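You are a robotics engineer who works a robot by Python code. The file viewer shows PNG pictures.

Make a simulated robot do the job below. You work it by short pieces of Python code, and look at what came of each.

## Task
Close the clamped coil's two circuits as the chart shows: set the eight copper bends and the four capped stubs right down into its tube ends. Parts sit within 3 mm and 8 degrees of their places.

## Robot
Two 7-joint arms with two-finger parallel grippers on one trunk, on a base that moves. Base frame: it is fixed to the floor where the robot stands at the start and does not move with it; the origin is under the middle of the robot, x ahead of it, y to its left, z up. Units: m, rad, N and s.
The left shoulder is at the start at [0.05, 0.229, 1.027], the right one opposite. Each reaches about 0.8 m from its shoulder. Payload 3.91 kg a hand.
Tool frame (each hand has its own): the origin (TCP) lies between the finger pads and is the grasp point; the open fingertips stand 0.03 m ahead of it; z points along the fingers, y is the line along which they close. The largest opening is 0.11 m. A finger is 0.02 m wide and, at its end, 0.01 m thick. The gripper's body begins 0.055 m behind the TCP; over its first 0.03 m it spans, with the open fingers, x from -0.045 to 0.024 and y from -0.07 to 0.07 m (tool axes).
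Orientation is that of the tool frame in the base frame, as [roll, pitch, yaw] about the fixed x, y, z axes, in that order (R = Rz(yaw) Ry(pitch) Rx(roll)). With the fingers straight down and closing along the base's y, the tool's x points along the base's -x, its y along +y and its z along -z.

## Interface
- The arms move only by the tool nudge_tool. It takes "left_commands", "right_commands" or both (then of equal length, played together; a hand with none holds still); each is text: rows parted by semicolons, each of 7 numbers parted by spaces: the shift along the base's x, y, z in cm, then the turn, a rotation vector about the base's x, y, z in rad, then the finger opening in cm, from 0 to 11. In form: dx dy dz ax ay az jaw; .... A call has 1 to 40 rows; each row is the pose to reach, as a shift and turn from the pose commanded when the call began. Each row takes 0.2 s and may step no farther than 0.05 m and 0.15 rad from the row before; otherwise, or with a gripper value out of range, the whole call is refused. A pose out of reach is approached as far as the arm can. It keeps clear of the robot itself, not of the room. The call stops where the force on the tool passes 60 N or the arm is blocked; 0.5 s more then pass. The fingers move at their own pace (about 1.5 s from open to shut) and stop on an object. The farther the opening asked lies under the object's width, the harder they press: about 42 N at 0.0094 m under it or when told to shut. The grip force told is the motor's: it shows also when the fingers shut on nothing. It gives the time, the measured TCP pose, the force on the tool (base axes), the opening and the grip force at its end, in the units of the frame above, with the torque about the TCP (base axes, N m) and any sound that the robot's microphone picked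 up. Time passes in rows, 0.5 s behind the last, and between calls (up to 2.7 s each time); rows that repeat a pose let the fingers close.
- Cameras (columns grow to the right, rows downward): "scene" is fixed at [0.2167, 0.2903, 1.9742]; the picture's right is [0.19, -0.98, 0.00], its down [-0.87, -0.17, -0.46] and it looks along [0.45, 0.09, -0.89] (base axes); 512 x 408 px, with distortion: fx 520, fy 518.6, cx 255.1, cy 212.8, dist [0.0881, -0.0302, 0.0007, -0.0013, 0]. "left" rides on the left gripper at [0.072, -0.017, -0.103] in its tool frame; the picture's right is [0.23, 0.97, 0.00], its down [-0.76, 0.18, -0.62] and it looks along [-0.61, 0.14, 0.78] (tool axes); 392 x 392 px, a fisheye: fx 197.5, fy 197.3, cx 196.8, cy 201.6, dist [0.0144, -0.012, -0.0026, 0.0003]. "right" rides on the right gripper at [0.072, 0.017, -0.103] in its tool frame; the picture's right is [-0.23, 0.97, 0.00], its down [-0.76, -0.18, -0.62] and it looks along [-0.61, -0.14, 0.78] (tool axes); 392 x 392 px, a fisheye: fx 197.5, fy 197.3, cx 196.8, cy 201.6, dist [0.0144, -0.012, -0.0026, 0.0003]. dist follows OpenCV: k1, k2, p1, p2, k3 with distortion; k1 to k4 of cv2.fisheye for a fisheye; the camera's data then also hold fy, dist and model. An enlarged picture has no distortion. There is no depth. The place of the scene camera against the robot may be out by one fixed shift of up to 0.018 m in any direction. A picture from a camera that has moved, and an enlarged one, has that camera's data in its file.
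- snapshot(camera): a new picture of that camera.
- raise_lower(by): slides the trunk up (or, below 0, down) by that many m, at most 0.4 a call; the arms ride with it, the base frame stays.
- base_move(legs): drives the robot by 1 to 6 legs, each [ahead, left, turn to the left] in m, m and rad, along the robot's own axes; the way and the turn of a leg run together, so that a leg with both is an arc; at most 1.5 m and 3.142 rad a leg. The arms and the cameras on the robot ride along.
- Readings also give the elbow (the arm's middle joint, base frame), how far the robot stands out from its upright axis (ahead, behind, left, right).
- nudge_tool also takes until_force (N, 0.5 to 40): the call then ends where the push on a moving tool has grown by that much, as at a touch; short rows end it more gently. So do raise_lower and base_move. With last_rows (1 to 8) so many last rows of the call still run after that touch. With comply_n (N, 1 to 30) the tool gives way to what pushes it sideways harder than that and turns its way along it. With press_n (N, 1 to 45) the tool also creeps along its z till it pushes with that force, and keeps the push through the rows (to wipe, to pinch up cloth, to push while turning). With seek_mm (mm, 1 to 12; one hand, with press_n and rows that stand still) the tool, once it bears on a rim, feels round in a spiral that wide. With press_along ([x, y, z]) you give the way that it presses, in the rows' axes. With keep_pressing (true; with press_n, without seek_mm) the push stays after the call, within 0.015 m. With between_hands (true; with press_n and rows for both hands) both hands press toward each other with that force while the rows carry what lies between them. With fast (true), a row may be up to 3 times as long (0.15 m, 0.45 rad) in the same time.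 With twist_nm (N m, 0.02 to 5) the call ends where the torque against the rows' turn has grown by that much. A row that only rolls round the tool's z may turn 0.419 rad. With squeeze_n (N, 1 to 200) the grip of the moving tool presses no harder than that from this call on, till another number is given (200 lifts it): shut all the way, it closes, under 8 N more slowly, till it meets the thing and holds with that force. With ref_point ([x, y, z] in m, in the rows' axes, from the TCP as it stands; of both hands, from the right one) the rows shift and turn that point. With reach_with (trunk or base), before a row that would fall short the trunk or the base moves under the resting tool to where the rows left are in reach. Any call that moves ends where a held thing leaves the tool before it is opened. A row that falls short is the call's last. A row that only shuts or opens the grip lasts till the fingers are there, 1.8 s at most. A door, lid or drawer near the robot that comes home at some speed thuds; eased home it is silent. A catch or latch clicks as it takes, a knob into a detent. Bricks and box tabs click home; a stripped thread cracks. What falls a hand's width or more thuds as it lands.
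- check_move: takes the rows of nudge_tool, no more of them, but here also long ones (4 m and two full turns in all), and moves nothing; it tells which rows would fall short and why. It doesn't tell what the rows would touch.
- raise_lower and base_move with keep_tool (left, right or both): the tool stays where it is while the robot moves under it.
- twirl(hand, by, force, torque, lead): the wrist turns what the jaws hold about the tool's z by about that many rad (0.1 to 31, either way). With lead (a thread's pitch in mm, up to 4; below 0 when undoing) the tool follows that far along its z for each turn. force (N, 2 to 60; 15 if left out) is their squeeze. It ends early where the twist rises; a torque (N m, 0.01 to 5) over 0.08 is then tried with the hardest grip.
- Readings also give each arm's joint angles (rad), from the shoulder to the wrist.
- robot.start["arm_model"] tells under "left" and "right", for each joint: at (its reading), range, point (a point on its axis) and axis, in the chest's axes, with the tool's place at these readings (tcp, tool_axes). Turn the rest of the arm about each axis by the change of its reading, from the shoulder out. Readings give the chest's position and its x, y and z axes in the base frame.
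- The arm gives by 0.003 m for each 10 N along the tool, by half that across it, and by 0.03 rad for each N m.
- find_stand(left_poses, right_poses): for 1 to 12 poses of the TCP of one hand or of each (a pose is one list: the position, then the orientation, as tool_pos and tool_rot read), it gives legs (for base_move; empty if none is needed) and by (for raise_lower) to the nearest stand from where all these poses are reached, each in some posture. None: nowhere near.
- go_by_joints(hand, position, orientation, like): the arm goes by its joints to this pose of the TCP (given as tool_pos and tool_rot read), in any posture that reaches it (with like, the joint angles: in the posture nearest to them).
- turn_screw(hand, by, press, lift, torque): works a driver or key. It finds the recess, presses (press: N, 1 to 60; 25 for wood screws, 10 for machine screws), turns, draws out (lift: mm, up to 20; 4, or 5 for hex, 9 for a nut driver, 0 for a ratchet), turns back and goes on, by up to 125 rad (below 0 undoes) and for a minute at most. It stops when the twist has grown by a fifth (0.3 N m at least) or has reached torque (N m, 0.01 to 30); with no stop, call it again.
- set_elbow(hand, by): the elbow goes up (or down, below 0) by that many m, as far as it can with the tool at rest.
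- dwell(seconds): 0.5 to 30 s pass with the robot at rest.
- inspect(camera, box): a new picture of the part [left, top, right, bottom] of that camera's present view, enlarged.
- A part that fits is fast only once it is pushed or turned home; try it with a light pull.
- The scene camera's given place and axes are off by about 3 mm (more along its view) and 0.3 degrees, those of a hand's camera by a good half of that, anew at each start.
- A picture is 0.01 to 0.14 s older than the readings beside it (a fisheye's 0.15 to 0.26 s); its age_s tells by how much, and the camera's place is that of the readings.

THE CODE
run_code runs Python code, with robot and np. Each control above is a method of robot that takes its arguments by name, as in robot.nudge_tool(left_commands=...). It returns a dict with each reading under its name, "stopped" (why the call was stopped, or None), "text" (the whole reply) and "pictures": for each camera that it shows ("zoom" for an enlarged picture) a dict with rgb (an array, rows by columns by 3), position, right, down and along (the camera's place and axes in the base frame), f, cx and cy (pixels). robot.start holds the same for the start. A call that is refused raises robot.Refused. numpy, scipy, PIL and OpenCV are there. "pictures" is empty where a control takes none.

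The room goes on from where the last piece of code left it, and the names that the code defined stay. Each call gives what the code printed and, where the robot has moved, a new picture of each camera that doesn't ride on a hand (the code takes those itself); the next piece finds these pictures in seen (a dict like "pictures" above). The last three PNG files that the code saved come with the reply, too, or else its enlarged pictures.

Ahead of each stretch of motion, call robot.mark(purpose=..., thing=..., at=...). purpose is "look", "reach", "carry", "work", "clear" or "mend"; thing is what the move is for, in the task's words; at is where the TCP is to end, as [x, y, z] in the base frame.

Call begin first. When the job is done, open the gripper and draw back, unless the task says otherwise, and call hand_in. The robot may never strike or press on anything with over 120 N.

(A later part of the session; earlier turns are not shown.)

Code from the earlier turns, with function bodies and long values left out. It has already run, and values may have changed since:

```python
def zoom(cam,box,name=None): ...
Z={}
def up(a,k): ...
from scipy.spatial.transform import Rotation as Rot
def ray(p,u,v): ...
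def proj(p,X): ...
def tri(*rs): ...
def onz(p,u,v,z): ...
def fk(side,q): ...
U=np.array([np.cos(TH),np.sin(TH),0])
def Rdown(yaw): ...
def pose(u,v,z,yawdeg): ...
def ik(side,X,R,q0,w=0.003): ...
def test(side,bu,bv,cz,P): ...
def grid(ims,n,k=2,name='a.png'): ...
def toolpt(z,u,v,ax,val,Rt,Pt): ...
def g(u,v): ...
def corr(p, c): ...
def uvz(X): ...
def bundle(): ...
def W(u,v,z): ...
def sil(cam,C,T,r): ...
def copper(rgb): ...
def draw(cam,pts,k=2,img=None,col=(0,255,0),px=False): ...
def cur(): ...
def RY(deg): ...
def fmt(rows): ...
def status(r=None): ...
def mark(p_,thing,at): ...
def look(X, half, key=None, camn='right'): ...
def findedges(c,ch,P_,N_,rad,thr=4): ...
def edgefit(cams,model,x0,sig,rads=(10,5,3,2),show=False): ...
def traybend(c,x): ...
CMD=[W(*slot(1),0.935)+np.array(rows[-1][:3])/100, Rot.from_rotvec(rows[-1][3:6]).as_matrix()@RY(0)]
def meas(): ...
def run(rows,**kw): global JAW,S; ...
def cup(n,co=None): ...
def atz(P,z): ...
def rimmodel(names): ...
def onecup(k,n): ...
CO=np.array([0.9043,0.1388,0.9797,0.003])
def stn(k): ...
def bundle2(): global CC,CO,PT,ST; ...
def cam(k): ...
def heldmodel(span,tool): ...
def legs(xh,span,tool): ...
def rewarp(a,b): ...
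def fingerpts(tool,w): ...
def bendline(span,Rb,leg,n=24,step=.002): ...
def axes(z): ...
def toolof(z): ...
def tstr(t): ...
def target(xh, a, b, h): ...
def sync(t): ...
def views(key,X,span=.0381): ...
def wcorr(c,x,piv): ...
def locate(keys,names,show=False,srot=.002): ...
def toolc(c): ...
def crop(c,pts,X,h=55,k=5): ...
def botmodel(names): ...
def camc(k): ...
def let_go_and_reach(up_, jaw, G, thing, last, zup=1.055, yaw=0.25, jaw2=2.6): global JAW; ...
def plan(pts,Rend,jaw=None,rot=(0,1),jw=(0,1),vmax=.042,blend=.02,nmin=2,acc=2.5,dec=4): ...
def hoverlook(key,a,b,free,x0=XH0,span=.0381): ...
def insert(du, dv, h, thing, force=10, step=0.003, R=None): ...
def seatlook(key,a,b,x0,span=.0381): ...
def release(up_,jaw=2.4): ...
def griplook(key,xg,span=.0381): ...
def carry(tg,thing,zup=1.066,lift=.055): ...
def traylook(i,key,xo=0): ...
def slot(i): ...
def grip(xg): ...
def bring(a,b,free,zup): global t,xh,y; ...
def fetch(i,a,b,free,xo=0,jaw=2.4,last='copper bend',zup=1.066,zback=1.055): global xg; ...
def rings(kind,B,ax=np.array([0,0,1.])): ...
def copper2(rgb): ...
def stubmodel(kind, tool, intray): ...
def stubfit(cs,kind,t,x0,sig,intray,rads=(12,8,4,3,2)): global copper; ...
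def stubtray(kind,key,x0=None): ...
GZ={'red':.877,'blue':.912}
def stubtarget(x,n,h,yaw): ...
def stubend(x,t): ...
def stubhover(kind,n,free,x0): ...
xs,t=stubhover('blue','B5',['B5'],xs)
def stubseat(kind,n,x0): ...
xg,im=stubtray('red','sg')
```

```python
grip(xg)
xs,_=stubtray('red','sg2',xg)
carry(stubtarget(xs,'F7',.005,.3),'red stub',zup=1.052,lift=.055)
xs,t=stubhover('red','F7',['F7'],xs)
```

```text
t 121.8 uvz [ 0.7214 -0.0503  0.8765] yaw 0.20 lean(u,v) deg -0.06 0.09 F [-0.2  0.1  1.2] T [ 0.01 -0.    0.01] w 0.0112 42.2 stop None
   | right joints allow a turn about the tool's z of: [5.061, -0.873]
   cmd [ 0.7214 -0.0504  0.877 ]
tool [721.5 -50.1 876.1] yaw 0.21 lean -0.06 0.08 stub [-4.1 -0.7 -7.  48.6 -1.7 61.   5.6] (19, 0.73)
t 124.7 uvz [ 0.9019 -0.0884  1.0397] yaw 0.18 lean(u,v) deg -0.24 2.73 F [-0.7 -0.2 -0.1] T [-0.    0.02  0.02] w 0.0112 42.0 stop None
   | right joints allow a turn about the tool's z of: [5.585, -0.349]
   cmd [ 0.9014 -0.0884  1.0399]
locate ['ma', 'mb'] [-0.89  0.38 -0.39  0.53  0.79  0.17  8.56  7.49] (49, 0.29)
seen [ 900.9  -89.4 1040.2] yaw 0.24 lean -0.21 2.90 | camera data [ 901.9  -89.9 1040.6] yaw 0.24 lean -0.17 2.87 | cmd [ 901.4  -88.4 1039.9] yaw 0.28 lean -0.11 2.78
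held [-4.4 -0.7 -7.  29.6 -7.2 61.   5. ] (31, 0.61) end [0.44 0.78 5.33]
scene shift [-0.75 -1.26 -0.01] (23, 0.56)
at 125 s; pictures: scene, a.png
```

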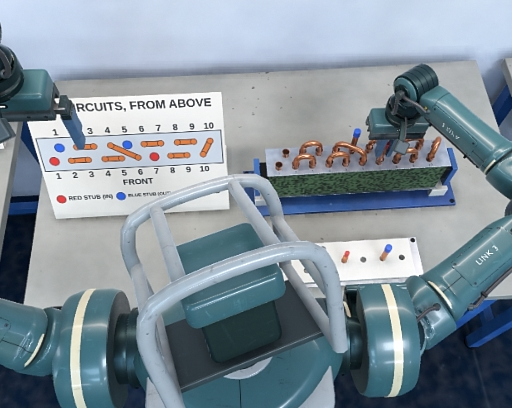

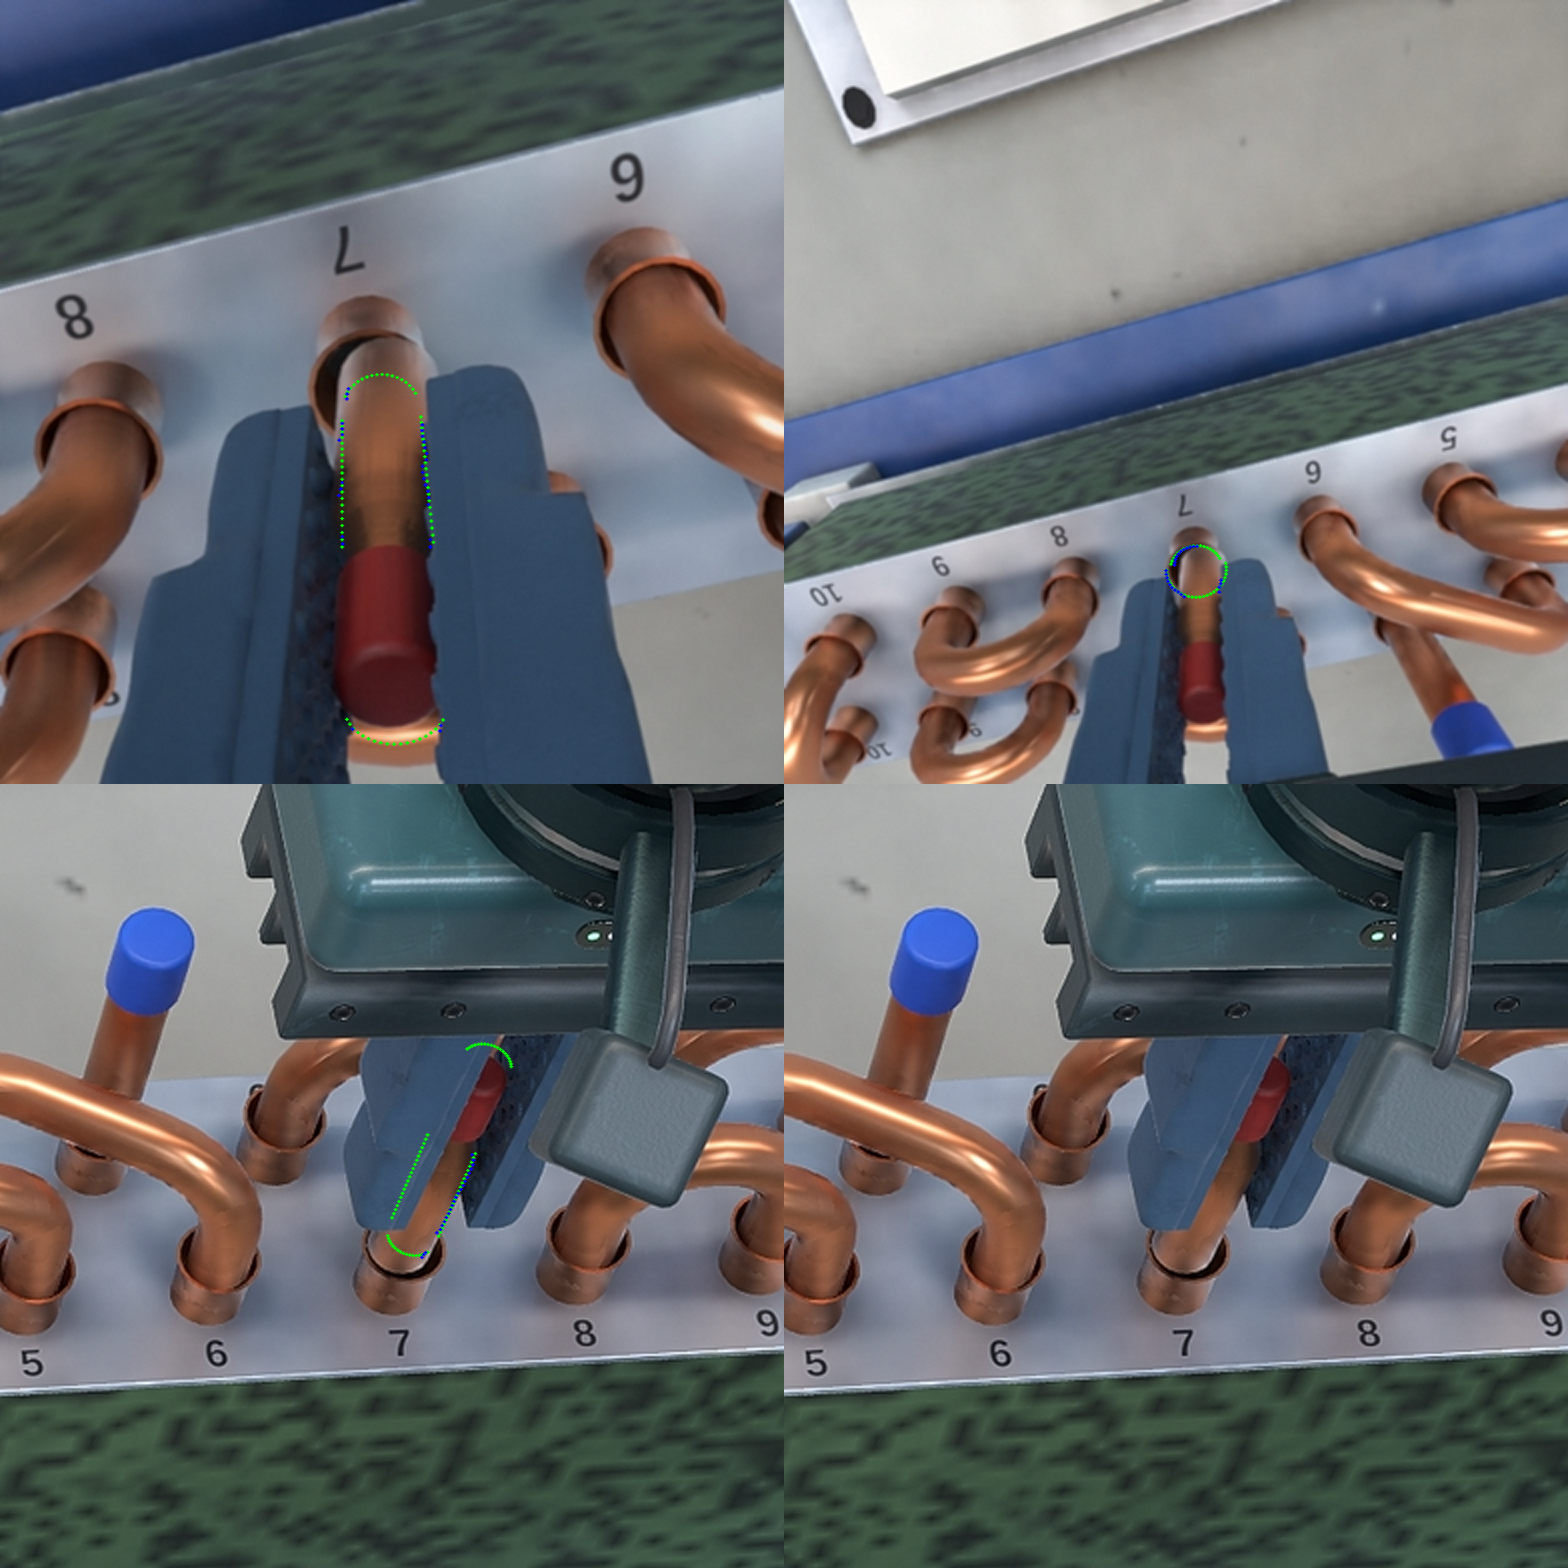

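```python
xs=xg.copy(); xs[1]=-.0004; xs[3]=0; xs[6]=.0063
f,_=locate(['ma','mb'],['F7','F6','F8']); t=toolc(f('ma')); print(tstr(t),uvz(stubend(xs,t)-cup('F7'))*1000)
hm=stubmodel('red',t,False); rm=rimmodel(['F7','F6','F8'])
grid([crop(c,np.vstack([hm(c,xs)[0],rm(c,np.r_[CO,.0086,.0075])[0]]),cup('F7')+[0,0,.035],h=130,k=3) for c in (f('ma'),cam('ms'))],2,1)
print(tstr(stubtarget(xs,'F7',.002,.3)))
```

```text
locate ['ma', 'mb'] [-1.23  0.46  0.2   0.43  0.89 -0.45  8.58  7.61] (112, 0.24)
[ 900.6  -89.4 1040.8] yaw 0.21 lean -0.22 2.89 [-2.8247  2.8852  5.9307]
[ 903.3  -89.6 1036.9] yaw 0.30 lean -0.08 -0.00
at 125 s; pictures: a.png
```

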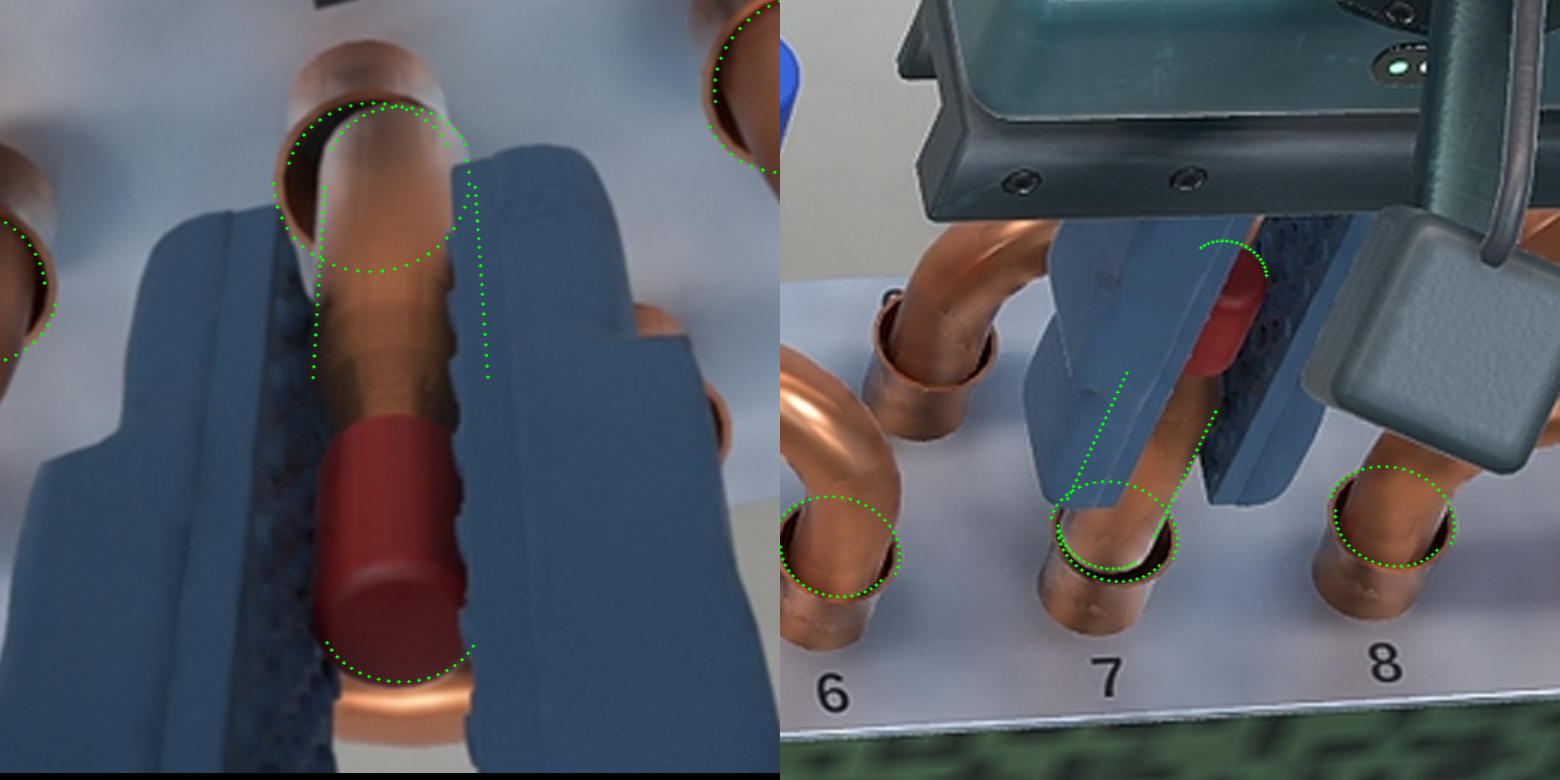

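```python
xs[1]=-.0006
tg=stubtarget(xs,'F7',.002,.3)
mark('carry','red stub',tg[0])
run(plan([tg[0]+W(.0005,.0007,0)],tg[1],nmin=5,acc=1,dec=4))
def stubcheck(kind,n,free,x):
    P_,R_=CMD; look(P_+R_@[0,0,.038],.042,'ma');look(P_+R_@[0.02,0,x[2]+x[5]],.075,'mb');look(cup(n)+[0,0,.025],.085,'ms','scene')
    f,_=locate(['ma','mb'],free); t=toolc(f('ma')); print(tstr(t),'end',uvz(stubend(x,t)-cup(n))*1000)
    hm=stubmodel(kind,t,False); rm=rimmodel(free)
    grid([crop(c,np.vstack([hm(c,x)[0],rm(c,np.r_[CO,.0086,.0075])[0]]),cup(n)+[0,0,.035],h=130,k=3) for c in (f('ma'),cam('ms'))],2,1)
stubcheck('red','F7',['F7','F6','F8'],xs)
```

```text
t 125.8 uvz [ 0.9033 -0.0874  1.0367] yaw 0.20 lean(u,v) deg -0.34 0.15 F [0.  0.1 0.7] T [ 0.03  0.02 -0.04] w 0.0112 42.0 stop None
   | right joints allow a turn about the tool's z of: [5.585, -0.349]
   cmd [ 0.9038 -0.0887  1.0369]
locate ['ma', 'mb'] [-0.19 -0.5   0.07 -0.5   0.27 -1.52  8.59  7.6 ] (114, 0.24)
[ 902.8  -89.3 1036.9] yaw 0.10 lean -0.40 0.12 end [-0.8064  0.1281  2.0298]
at 126 s; pictures: scene, a.png
```

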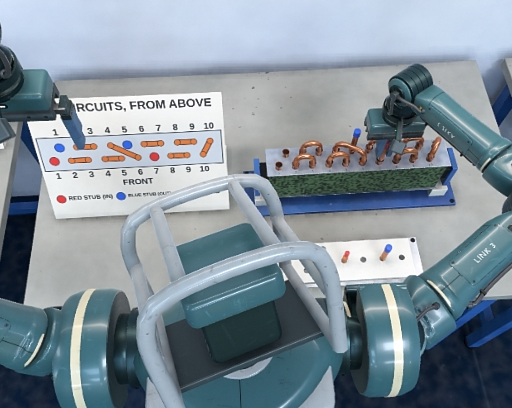

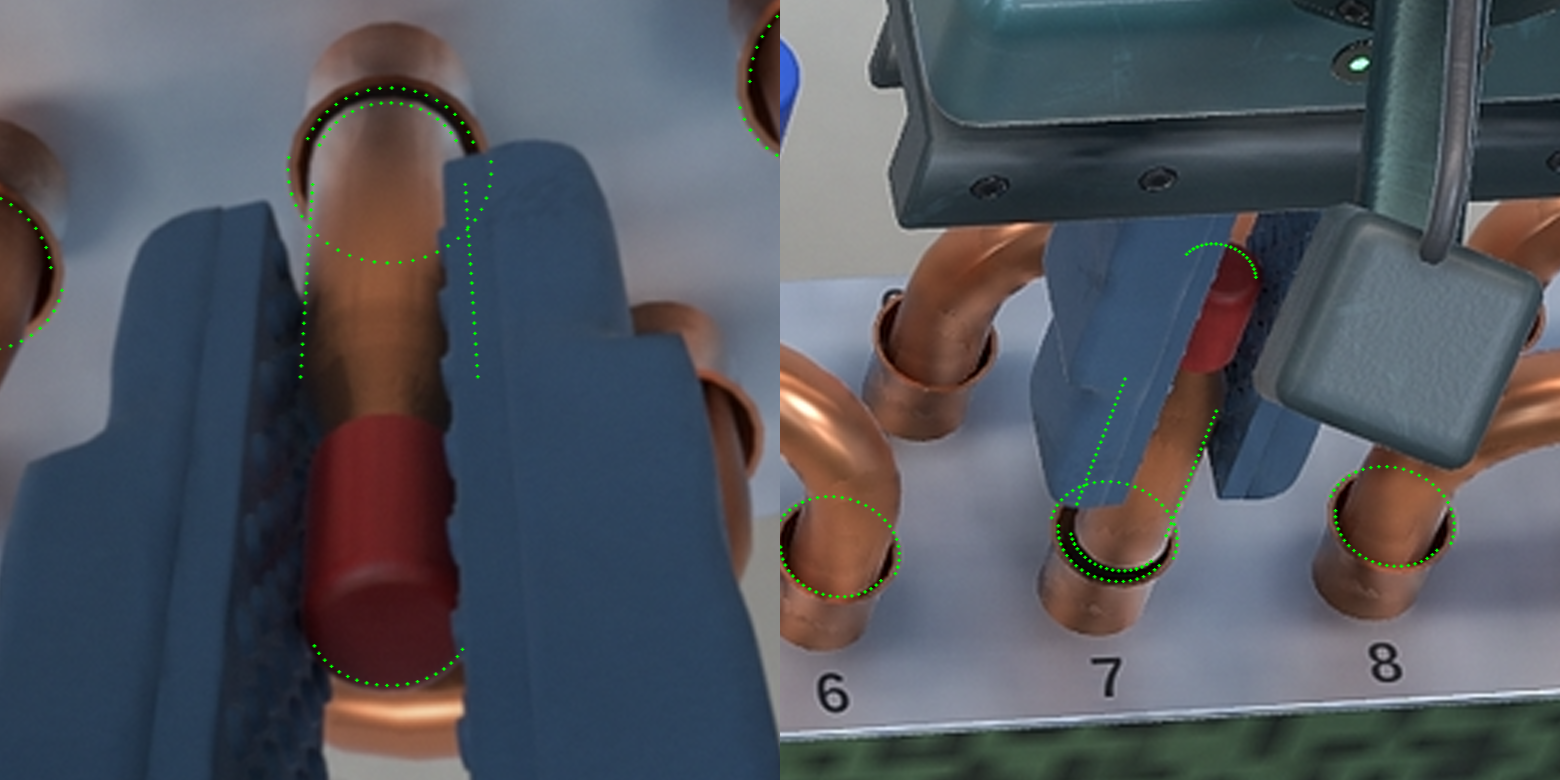

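```python
def stubseat(kind,n,x0):
    P_,R_=CMD; look(P_+R_@[0,0,.038],.042,'na');look(cup(n)+[0,0,.025],.085,'ns','scene'); c=camc('na'); t=toolc(c)
    im=draw(c,stubmodel(kind,t,True)(c,x0)[0])
    t=((t[0]+meas()[0])/2,t[1]); CMD[0][2]=t[0][2]
    print('end',np.round(uvz(stubend(x0,t)-cup(n))*1000,1))
    grid([im,up(Z['ns']['rgb'],2)[:784,100:884]],2,1)
insert(.0007,0,.002,'red stub',force=6)
stubseat('red','F7',xs)
```

```text
t 128.3 uvz [ 0.9044 -0.0889  1.0189] yaw 0.20 lean(u,v) deg -0.23 0.15 F [0.5 0.1 0.3] T [ 0.02 -0.06 -0.04] w 0.0112 41.8 stop stopped in row 10 (right hand): the force on the tool changed by as much as was asked; the commanded pose now lies on the row's line, as far along as the tool got
   | right joints allow a turn about the tool's z of: [5.585, -0.349]
   | stopped in row 10 (right hand): the force on the tool changed by as much as was asked; the commanded pose now lies on the row's line, as far along as the tool got
   cmd [ 0.9044 -0.0889  1.0189]
end [  1.4   0.4 -15.9]
at 128 s; pictures: scene, a.png
```

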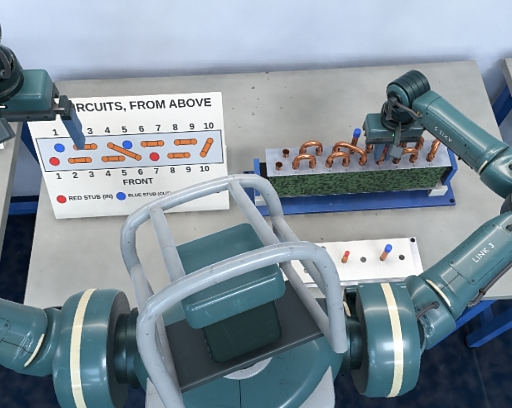

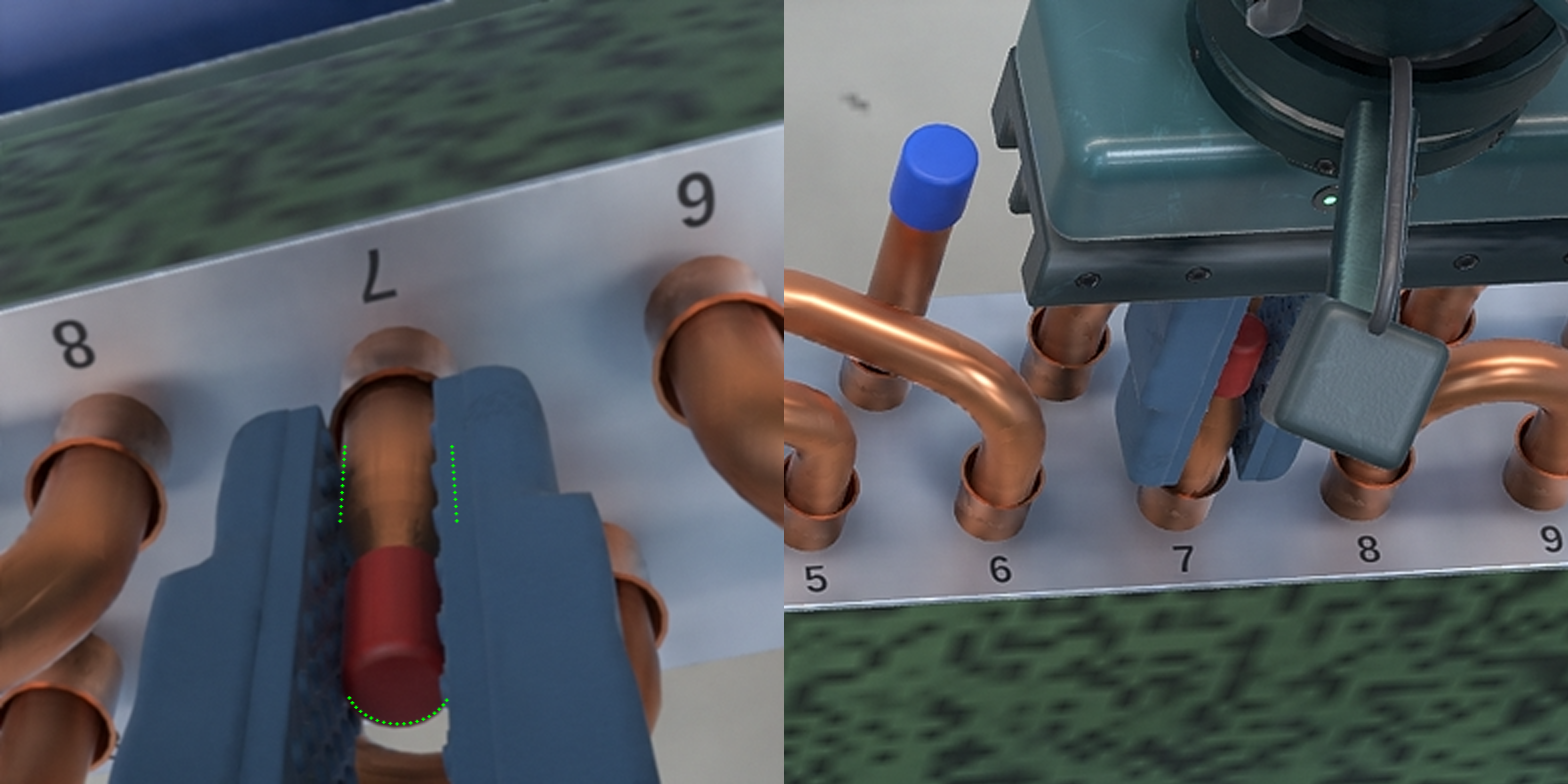

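```python
let_go_and_reach(0,2.2,W(*slot(11),GZ['blue'])+.0005*U,'blue stub','red stub',jaw2=2.8,zup=1.056,yaw=.3)
xg,im=stubtray('blue','sg')
assert abs(xg[0])<.003 and abs(xg[1])<.0025
grip(xg)
xs,_=stubtray('blue','sg2',xg)
if abs(xs[3])>.015 or abs(xs[0]-xg[0])>.002: xs=xg.copy(); xs[1]=-.0006; xs[3]=0
carry(stubtarget(xs,'B1',.004,.3),'blue stub',zup=1.112,lift=.06)
xs,t=stubhover('blue','B1',['B1','F1'],xs)
```

```text
t 128.9 uvz [ 0.9036 -0.0895  1.0191] yaw 0.20 lean(u,v) deg -0.23 0.15 F [ 0.  -0.7 -0.7] T [0.01 0.03 0.01] w 0.0221 0.1 stop None
   | right_mean force: [0.38, -0.02, 0.16]
   | right joints allow a turn about the tool's z of: [5.585, -0.349]
   cmd [ 0.9045 -0.0887  1.019 ]
t 131.7 uvz [ 0.7215 -0.0955  0.9118] yaw 0.20 lean(u,v) deg -0.23 0.03 F [-0.3  0.3 -1.2] T [-0.02  0.01 -0.03] w 0.0264 0.0 stop None
   | right joints allow a turn about the tool's z of: [5.236, -0.524]
   cmd [ 0.7222 -0.0952  0.912 ]
tool [722.7 -97.3 911.6] yaw 0.14 lean -0.20 0.15 stub [-0.9  0.2  9.9  2.7 -4.3 79.5  6.1] (71, 0.24)
t 132.7 uvz [ 0.7215 -0.0955  0.9116] yaw 0.20 lean(u,v) deg -0.23 0.03 F [ 0.2 -0.1 -0.3] T [-0.   -0.05  0.  ] w 0.0135 42.1 stop None
   | right joints allow a turn about the tool's z of: [5.236, -0.524]
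   cmd [ 0.7222 -0.095   0.912 ]
tool [722.7 -97.4 911.4] yaw 0.14 lean -0.19 0.15 stub [-1.  -0.8  9.9 -8.4 -4.5 79.5  5.9] (65, 0.25)
t 136.5 uvz [0.9369 0.1195 1.0746] yaw 0.32 lean(u,v) deg -0.17 -0.55 F [-0.  -0.1  0. ] T [-0.02  0.01  0.  ] w 0.0135 42.7 stop None
   | right joints allow a turn about the tool's z of: [5.411, -0.698]
   cmd [0.9365 0.1211 1.0742]
locate ['ma', 'mb'] [-1.23 -0.13  1.12 -0.13  0.53  0.45  8.68  7.32] (132, 0.24)
seen [ 936.2  119.9 1074.7] yaw 0.21 lean -0.16 -0.51 | camera data [ 937.5  120.  1073.6] yaw 0.18 lean -0.13 -0.50 | cmd [ 936.5  121.1 1074.2] yaw 0.30 lean -0.26 -0.48
held [-1.1 -0.9  9.9 -9.   1.3 79.6  5.9] (84, 0.41) end [-0.13 -0.83  4.36]
scene shift [ 0.65 -0.3   0.08] (87, 0.26)
at 137 s; pictures: scene, a.png
```

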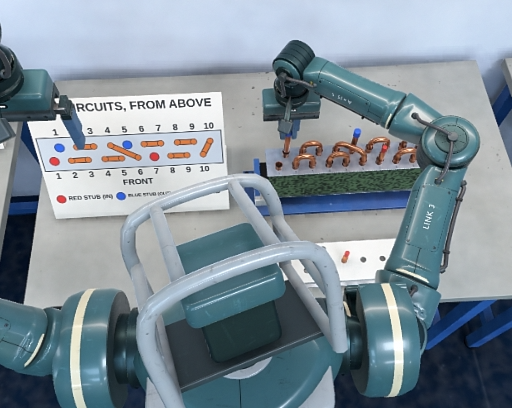

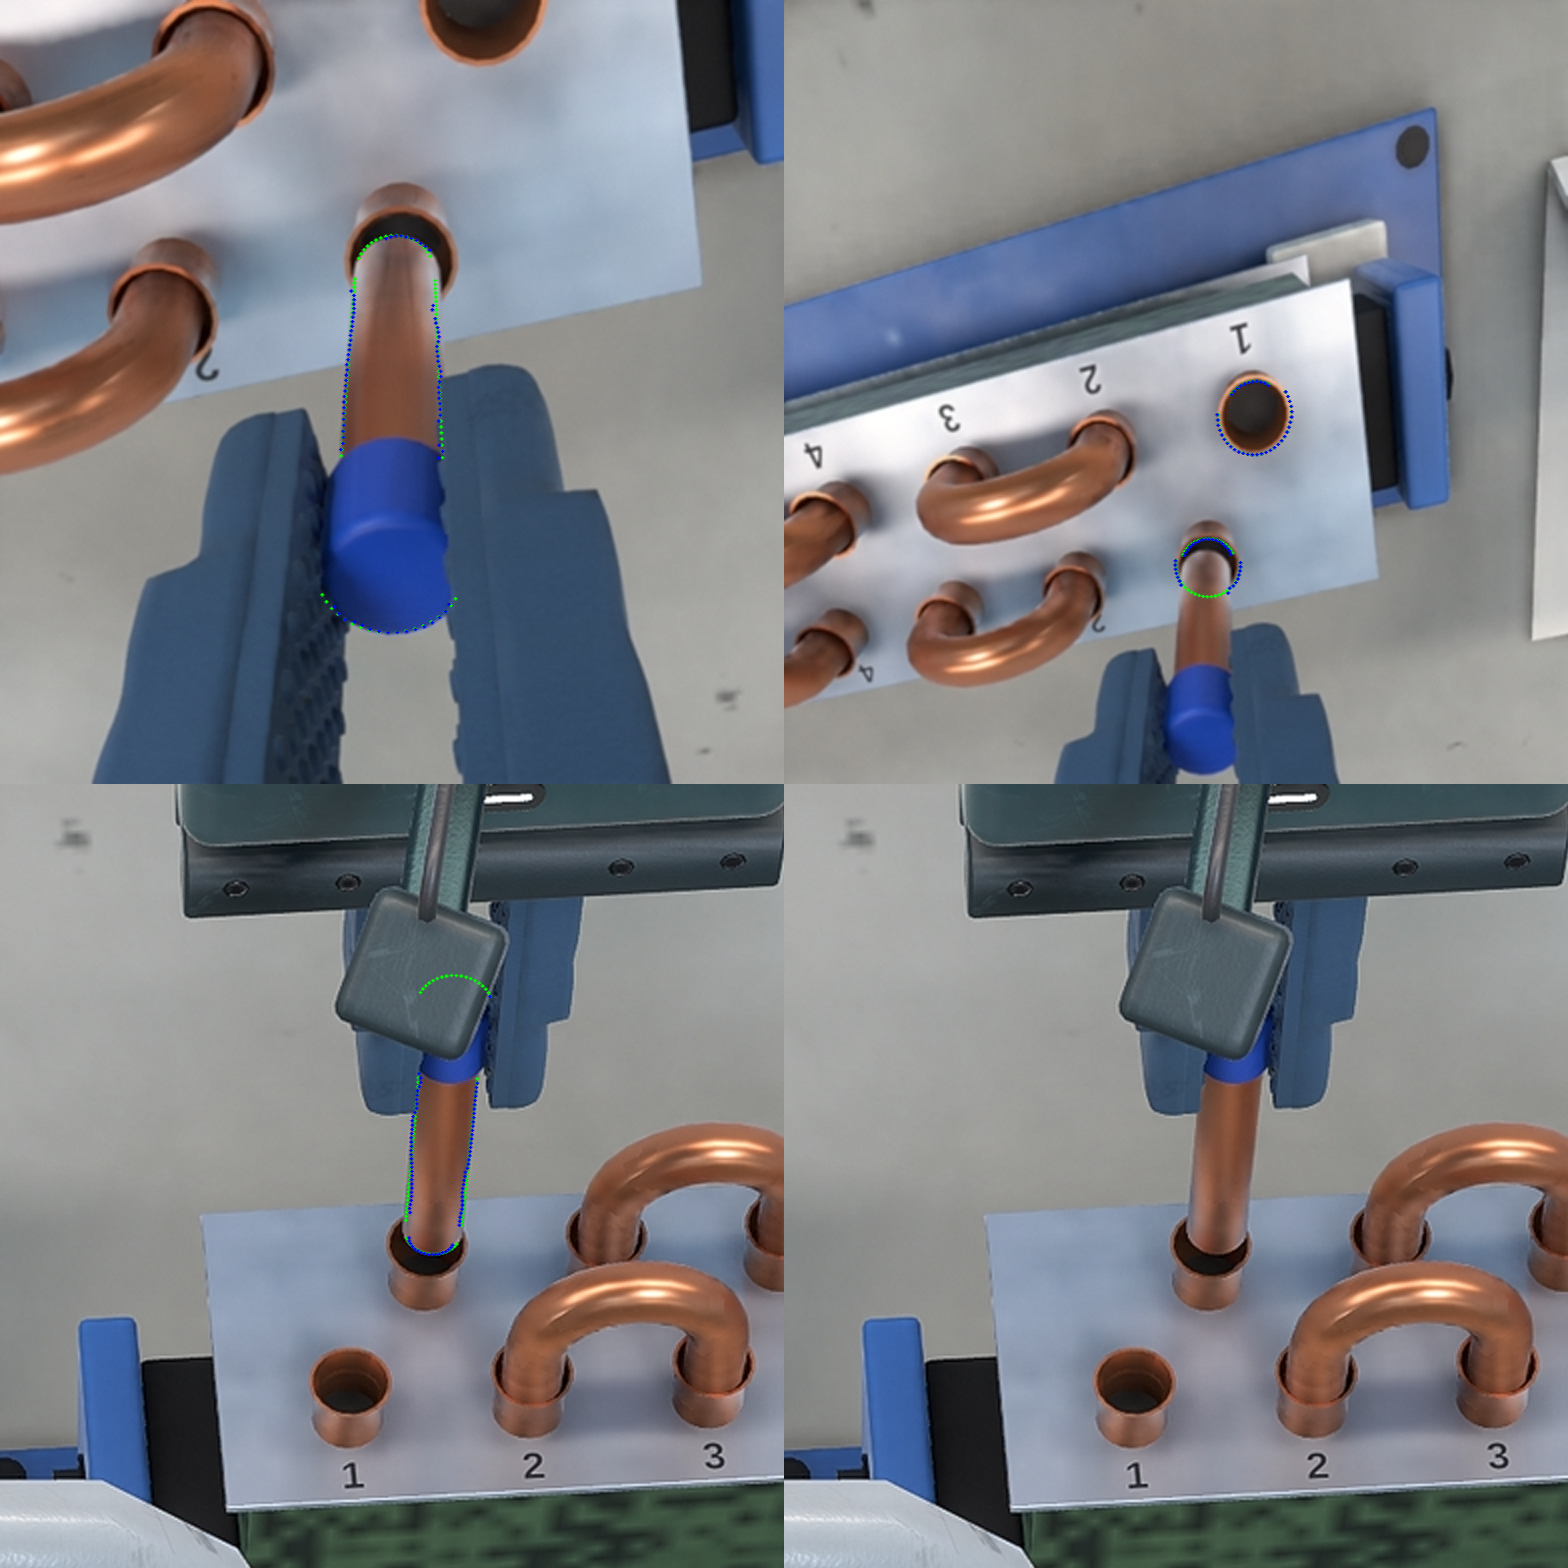

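```python
insert(-.0001,.0007,.0043,'blue stub',force=6)
stubseat('blue','B1',xs)
```

```text
t 139.2 uvz [0.9355 0.1218 1.0562] yaw 0.32 lean(u,v) deg -0.23 -0.55 F [ 1.  -0.1  0.9] T [-0.07 -0.12  0.01] w 0.0135 41.4 stop stopped in row 11 (right hand): the force on the tool changed by as much as was asked; the commanded pose now lies on the row's line, as far along as the tool got
   | right joints allow a turn about the tool's z of: [5.411, -0.698]
   | stopped in row 11 (right hand): the force on the tool changed by as much as was asked; the commanded pose now lies on the row's line, as far along as the tool got
   cmd [0.9355 0.1218 1.0562]
end [ -0.7   0.3 -15.2]
at 139 s; pictures: scene, a.png
```

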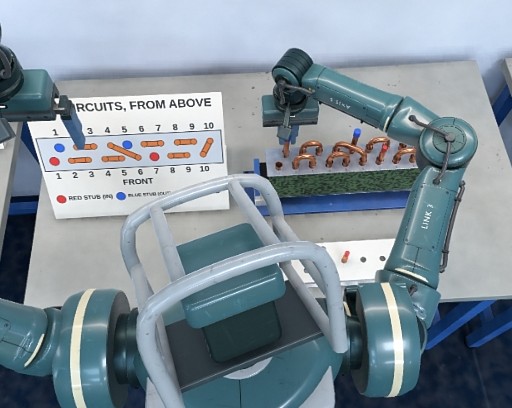

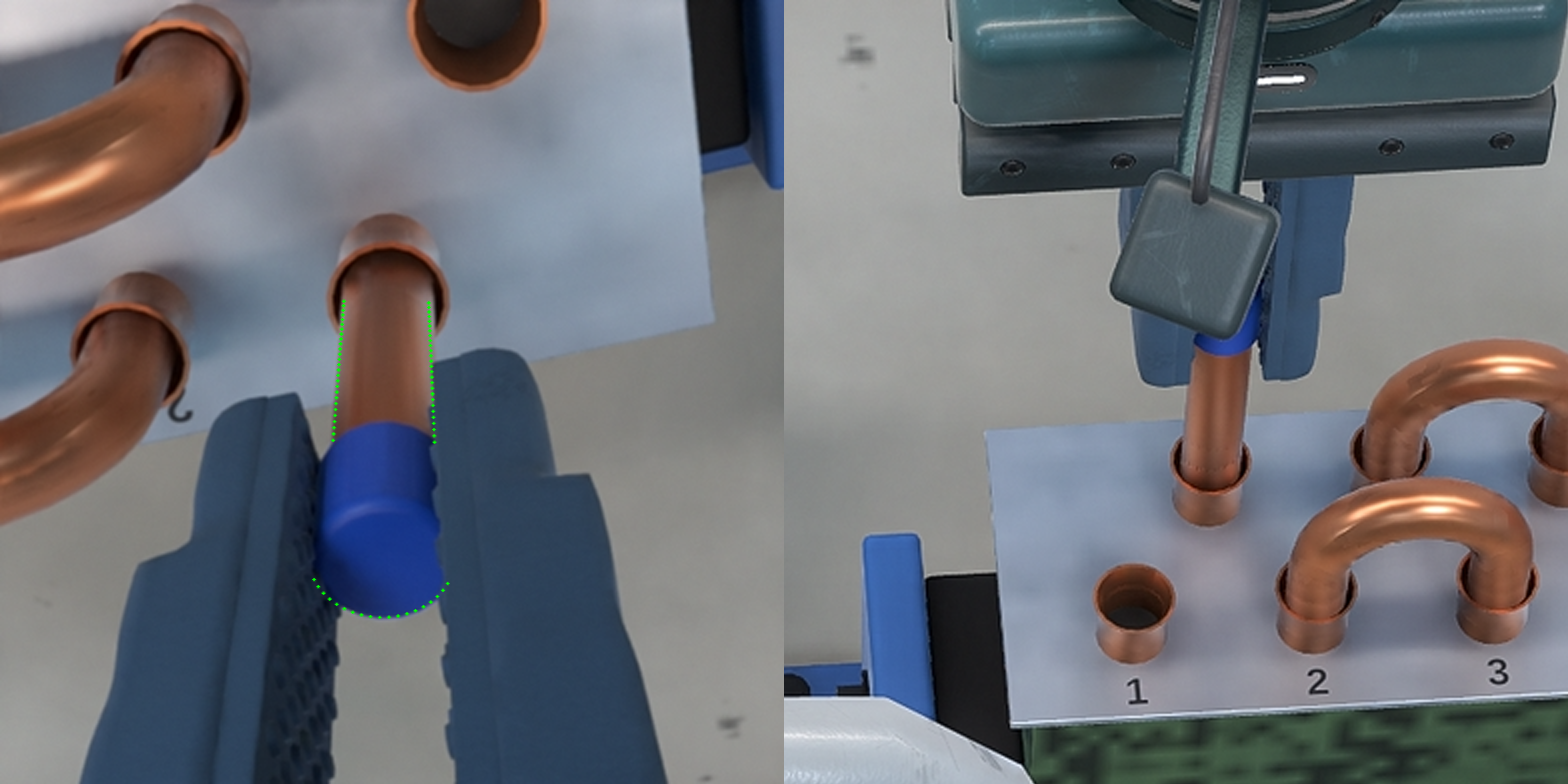

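```python
CMD[0]=CMD[0]+W(0,-.0005,0)
let_go_and_reach(0,2.6,W(*slot(9),GZ['red'])+.0008*U,'red stub','blue stub',jaw2=2.6,zup=1.084,yaw=.3)
xg,im=stubtray('red','sg')
assert abs(xg[0])<.003 and abs(xg[1])<.0025
grip(xg)
xs=xg.copy(); xs[1]=-.0006; xs[3]=0; xs[6]=.0063
carry(stubtarget(xs,'F1',.004,.3),'red stub',zup=1.054,lift=.055)
stubcheck('red','F1',['F1','F2'],xs)
```

```text
t 139.8 uvz [0.9354 0.1213 1.0539] yaw 0.26 lean(u,v) deg -0.23 -0.55 F [-0.1  0.1 -0.5] T [ 0.05 -0.01  0.  ] w 0.0265 0.1 stop None
   | right_mean force: [0.61, -0.02, 0.57]
   | right joints allow a turn about the tool's z of: [5.411, -0.698]
   cmd [0.9364 0.1213 1.0551]
t 142.9 uvz [ 0.7206 -0.006   0.8773] yaw 0.14 lean(u,v) deg -0.17 -0.03 F [-0.4  0.5 -0.3] T [ 0.02 -0.03  0.01] w 0.0265 0.1 stop None
   | right joints allow a turn about the tool's z of: [4.887, -1.047]
   cmd [ 0.722  -0.0052  0.877 ]
tool [721.6  -7.3 876.6] yaw 0.18 lean -0.20 -0.02 stub [-1.8  1.  -6.5 -0.5 -3.8 61.   6.3] (41, 0.25)
t 143.8 uvz [ 0.7221 -0.0049  0.877 ] yaw 0.14 lean(u,v) deg -0.17 -0.03 F [ 0.1 -0.1  0.6] T [-0.01 -0.02 -0.03] w 0.0111 41.7 stop None
   | right joints allow a turn about the tool's z of: [4.887, -1.047]
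   cmd [ 0.722  -0.0045  0.877 ]
t 146.9 uvz [0.9029 0.1402 1.0373] yaw 0.14 lean(u,v) deg -0.17 -0.03 F [ 0.5 -0.2  0. ] T [-0.01 -0.02  0.01] w 0.0111 42.2 stop None
   | right joints allow a turn about the tool's z of: [5.411, -0.873]
   cmd [0.9025 0.1397 1.0393]
locate ['ma', 'mb'] [-0.73  0.29  1.44  0.24  0.17 -0.98  8.59  7.56] (94, 0.25)
[ 901.8  140.1 1039.1] yaw 0.07 lean -0.21 0.00 end [-0.2439  0.832   3.7567]
at 147 s; pictures: scene, a.png
```

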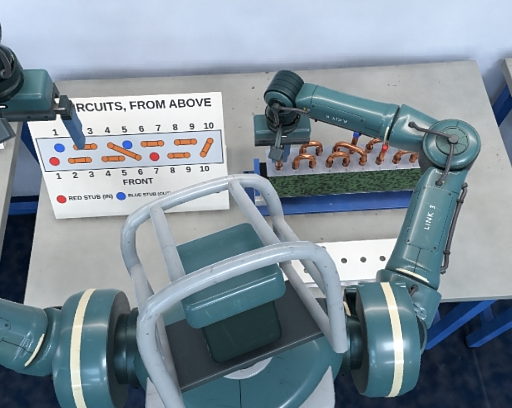

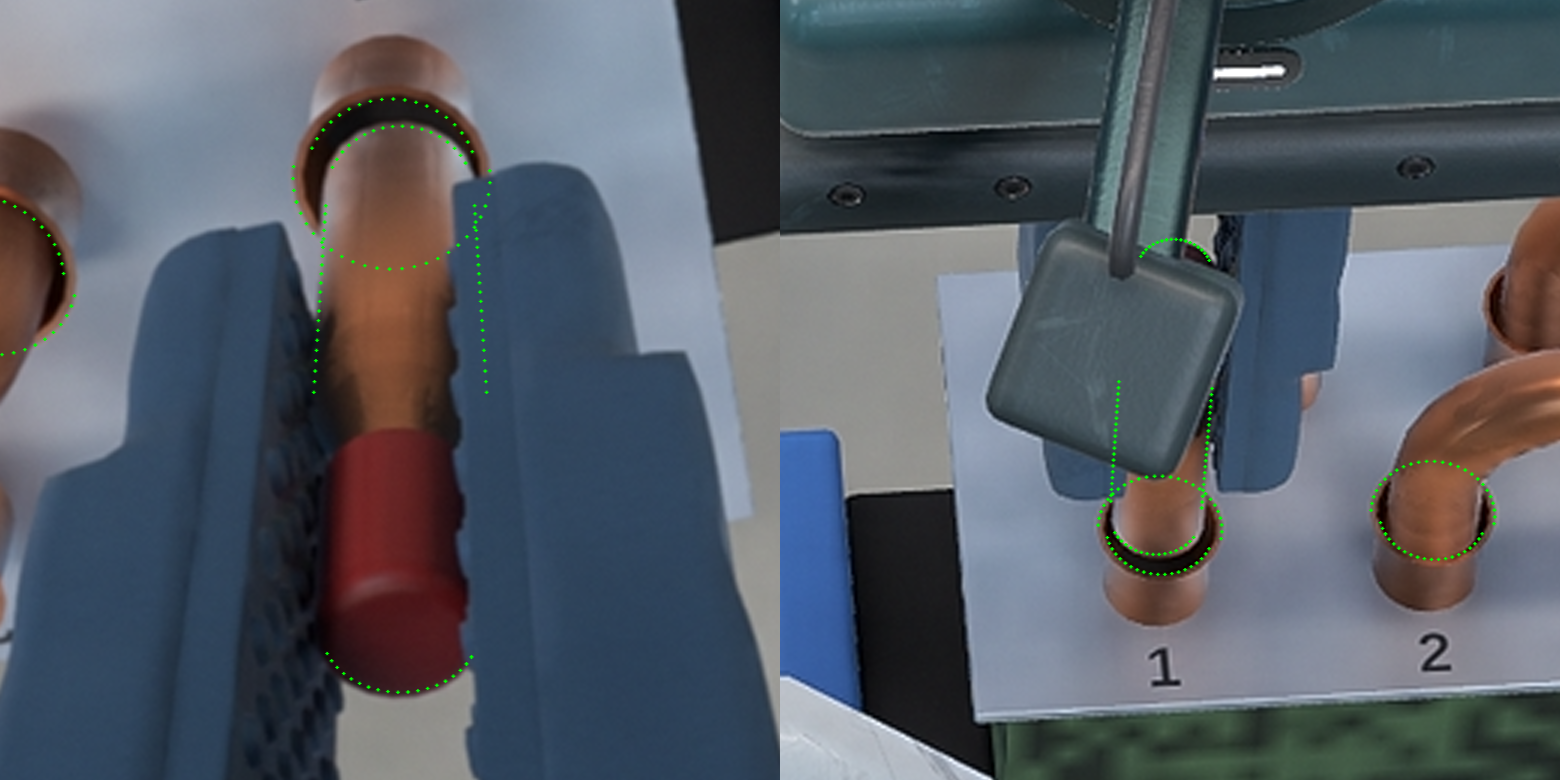

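```python
insert(.0003,-.0007,.0037,'red stub',force=6)
stubseat('red','F1',xs)
```

```text
t 149.5 uvz [0.9039 0.1394 1.0201] yaw 0.14 lean(u,v) deg 0.11 0.09 F [0.9 0.1 0.8] T [-0.03 -0.03  0.  ] w 0.0111 42.1 stop stopped in row 10 (right hand): the force on the tool changed by as much as was asked; the commanded pose now lies on the row's line, as far along as the tool got
   | right joints allow a turn about the tool's z of: [5.411, -0.873]
   | stopped in row 10 (right hand): the force on the tool changed by as much as was asked; the commanded pose now lies on the row's line, as far along as the tool got
   cmd [0.9039 0.1394 1.0201]
end [  2.    0.1 -15.4]
at 149 s; pictures: scene, a.png
```

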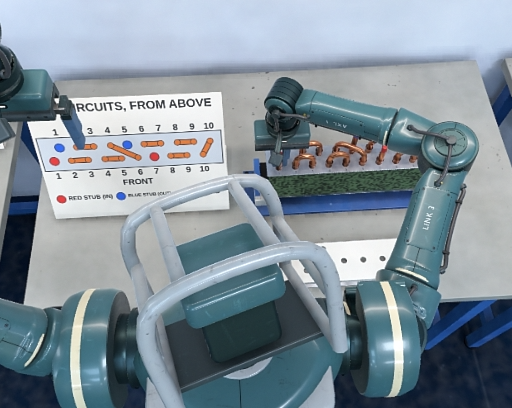

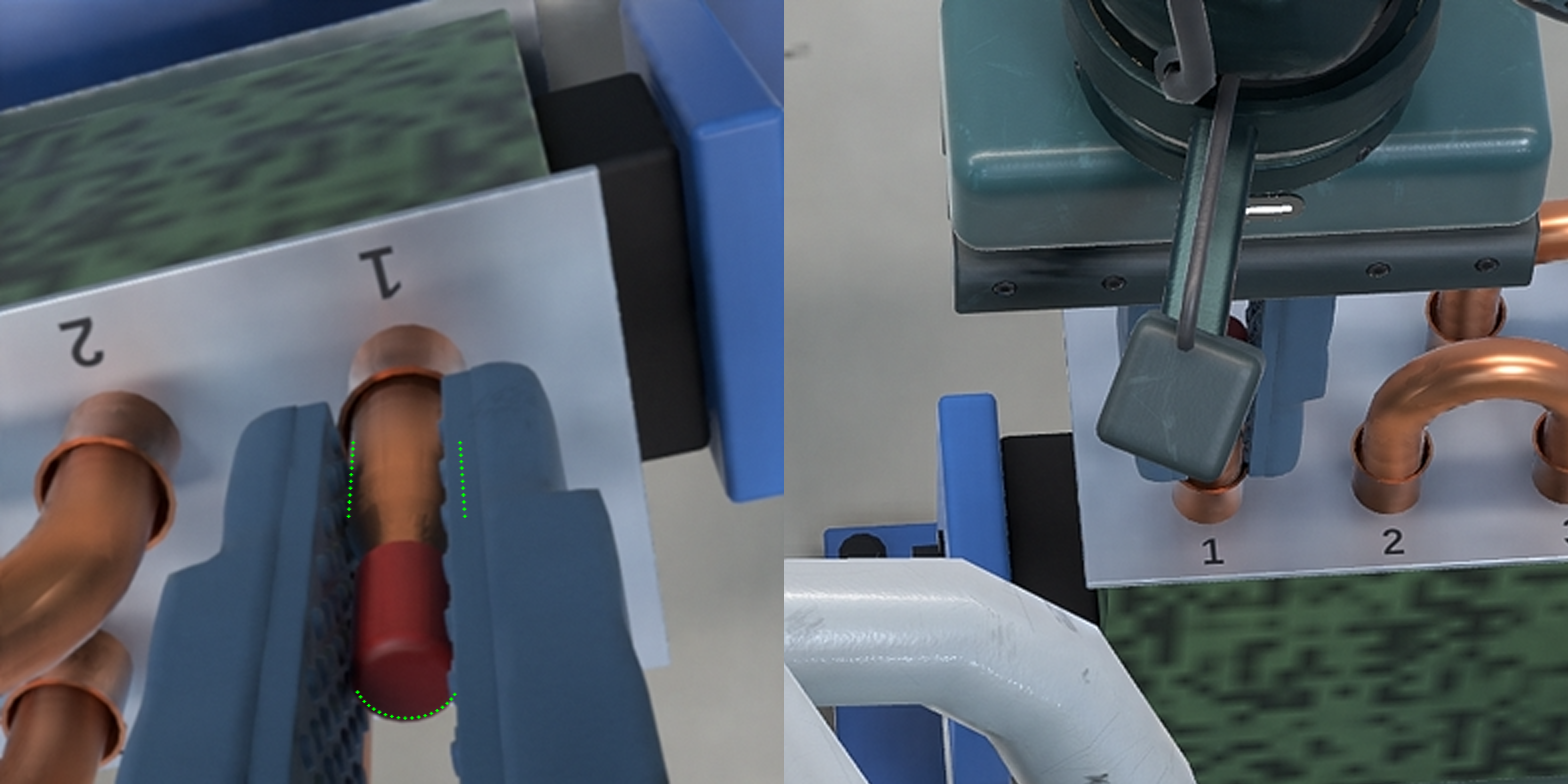

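```python
E=W(.80,.06,1.15)
mark('clear','red stub',E)
run([[0,0,0,0,0,0,2.2]])
run(plan([atz(CMD[0],1.10),E],RY(.3),11,jw=(.4,1),blend=.025))
look(cup('B2')+[0,0,.01],.085,'e1','scene');look(cup('F9')+[0,0,.02],.085,'e2','scene');look(cup('F3')+[0,0,.02],.09,'e3','left');look(cup('F8')+[0,0,.02],.09,'e4','left')
look(cup('F2')+[.016,0,.02],.085,'e5');look(cup('F5')+[.016,0,.02],.085,'e6');look(cup('F9')+[.016,0,.02],.085,'e7')
grid([up(Z[k]['rgb'],2)[:784,-900:][:,:784] for k in('e1','e2','e3','e4')],2,1)
grid([Z[k] for k in('e5','e6','e7')],3,1,name='b.png')
```

```text
t 150.0 uvz [0.9022 0.1397 1.0193] yaw 0.09 lean(u,v) deg -0.29 0.09 F [ 0.3  0.  -0.2] T [ 0.02 -0.01  0.03] w 0.0222 0.1 stop None
   | right_mean force: [-0.05, 0.01, 0.01]
   | right joints allow a turn about the tool's z of: [5.411, -0.873]
   cmd [0.9028 0.139  1.0199]
t 152.0 uvz [0.7983 0.0615 1.1515] yaw 0.09 lean(u,v) deg 0.06 0.03 F [ 0.2  0.1 -0.2] T [-0.03  0.01  0.02] w 0.1096 0.1 stop None
   | right joints allow a turn about the tool's z of: [5.411, -1.047]
   cmd [0.8  0.06 1.15]
at 152 s; pictures: scene, a.png, b.png
```

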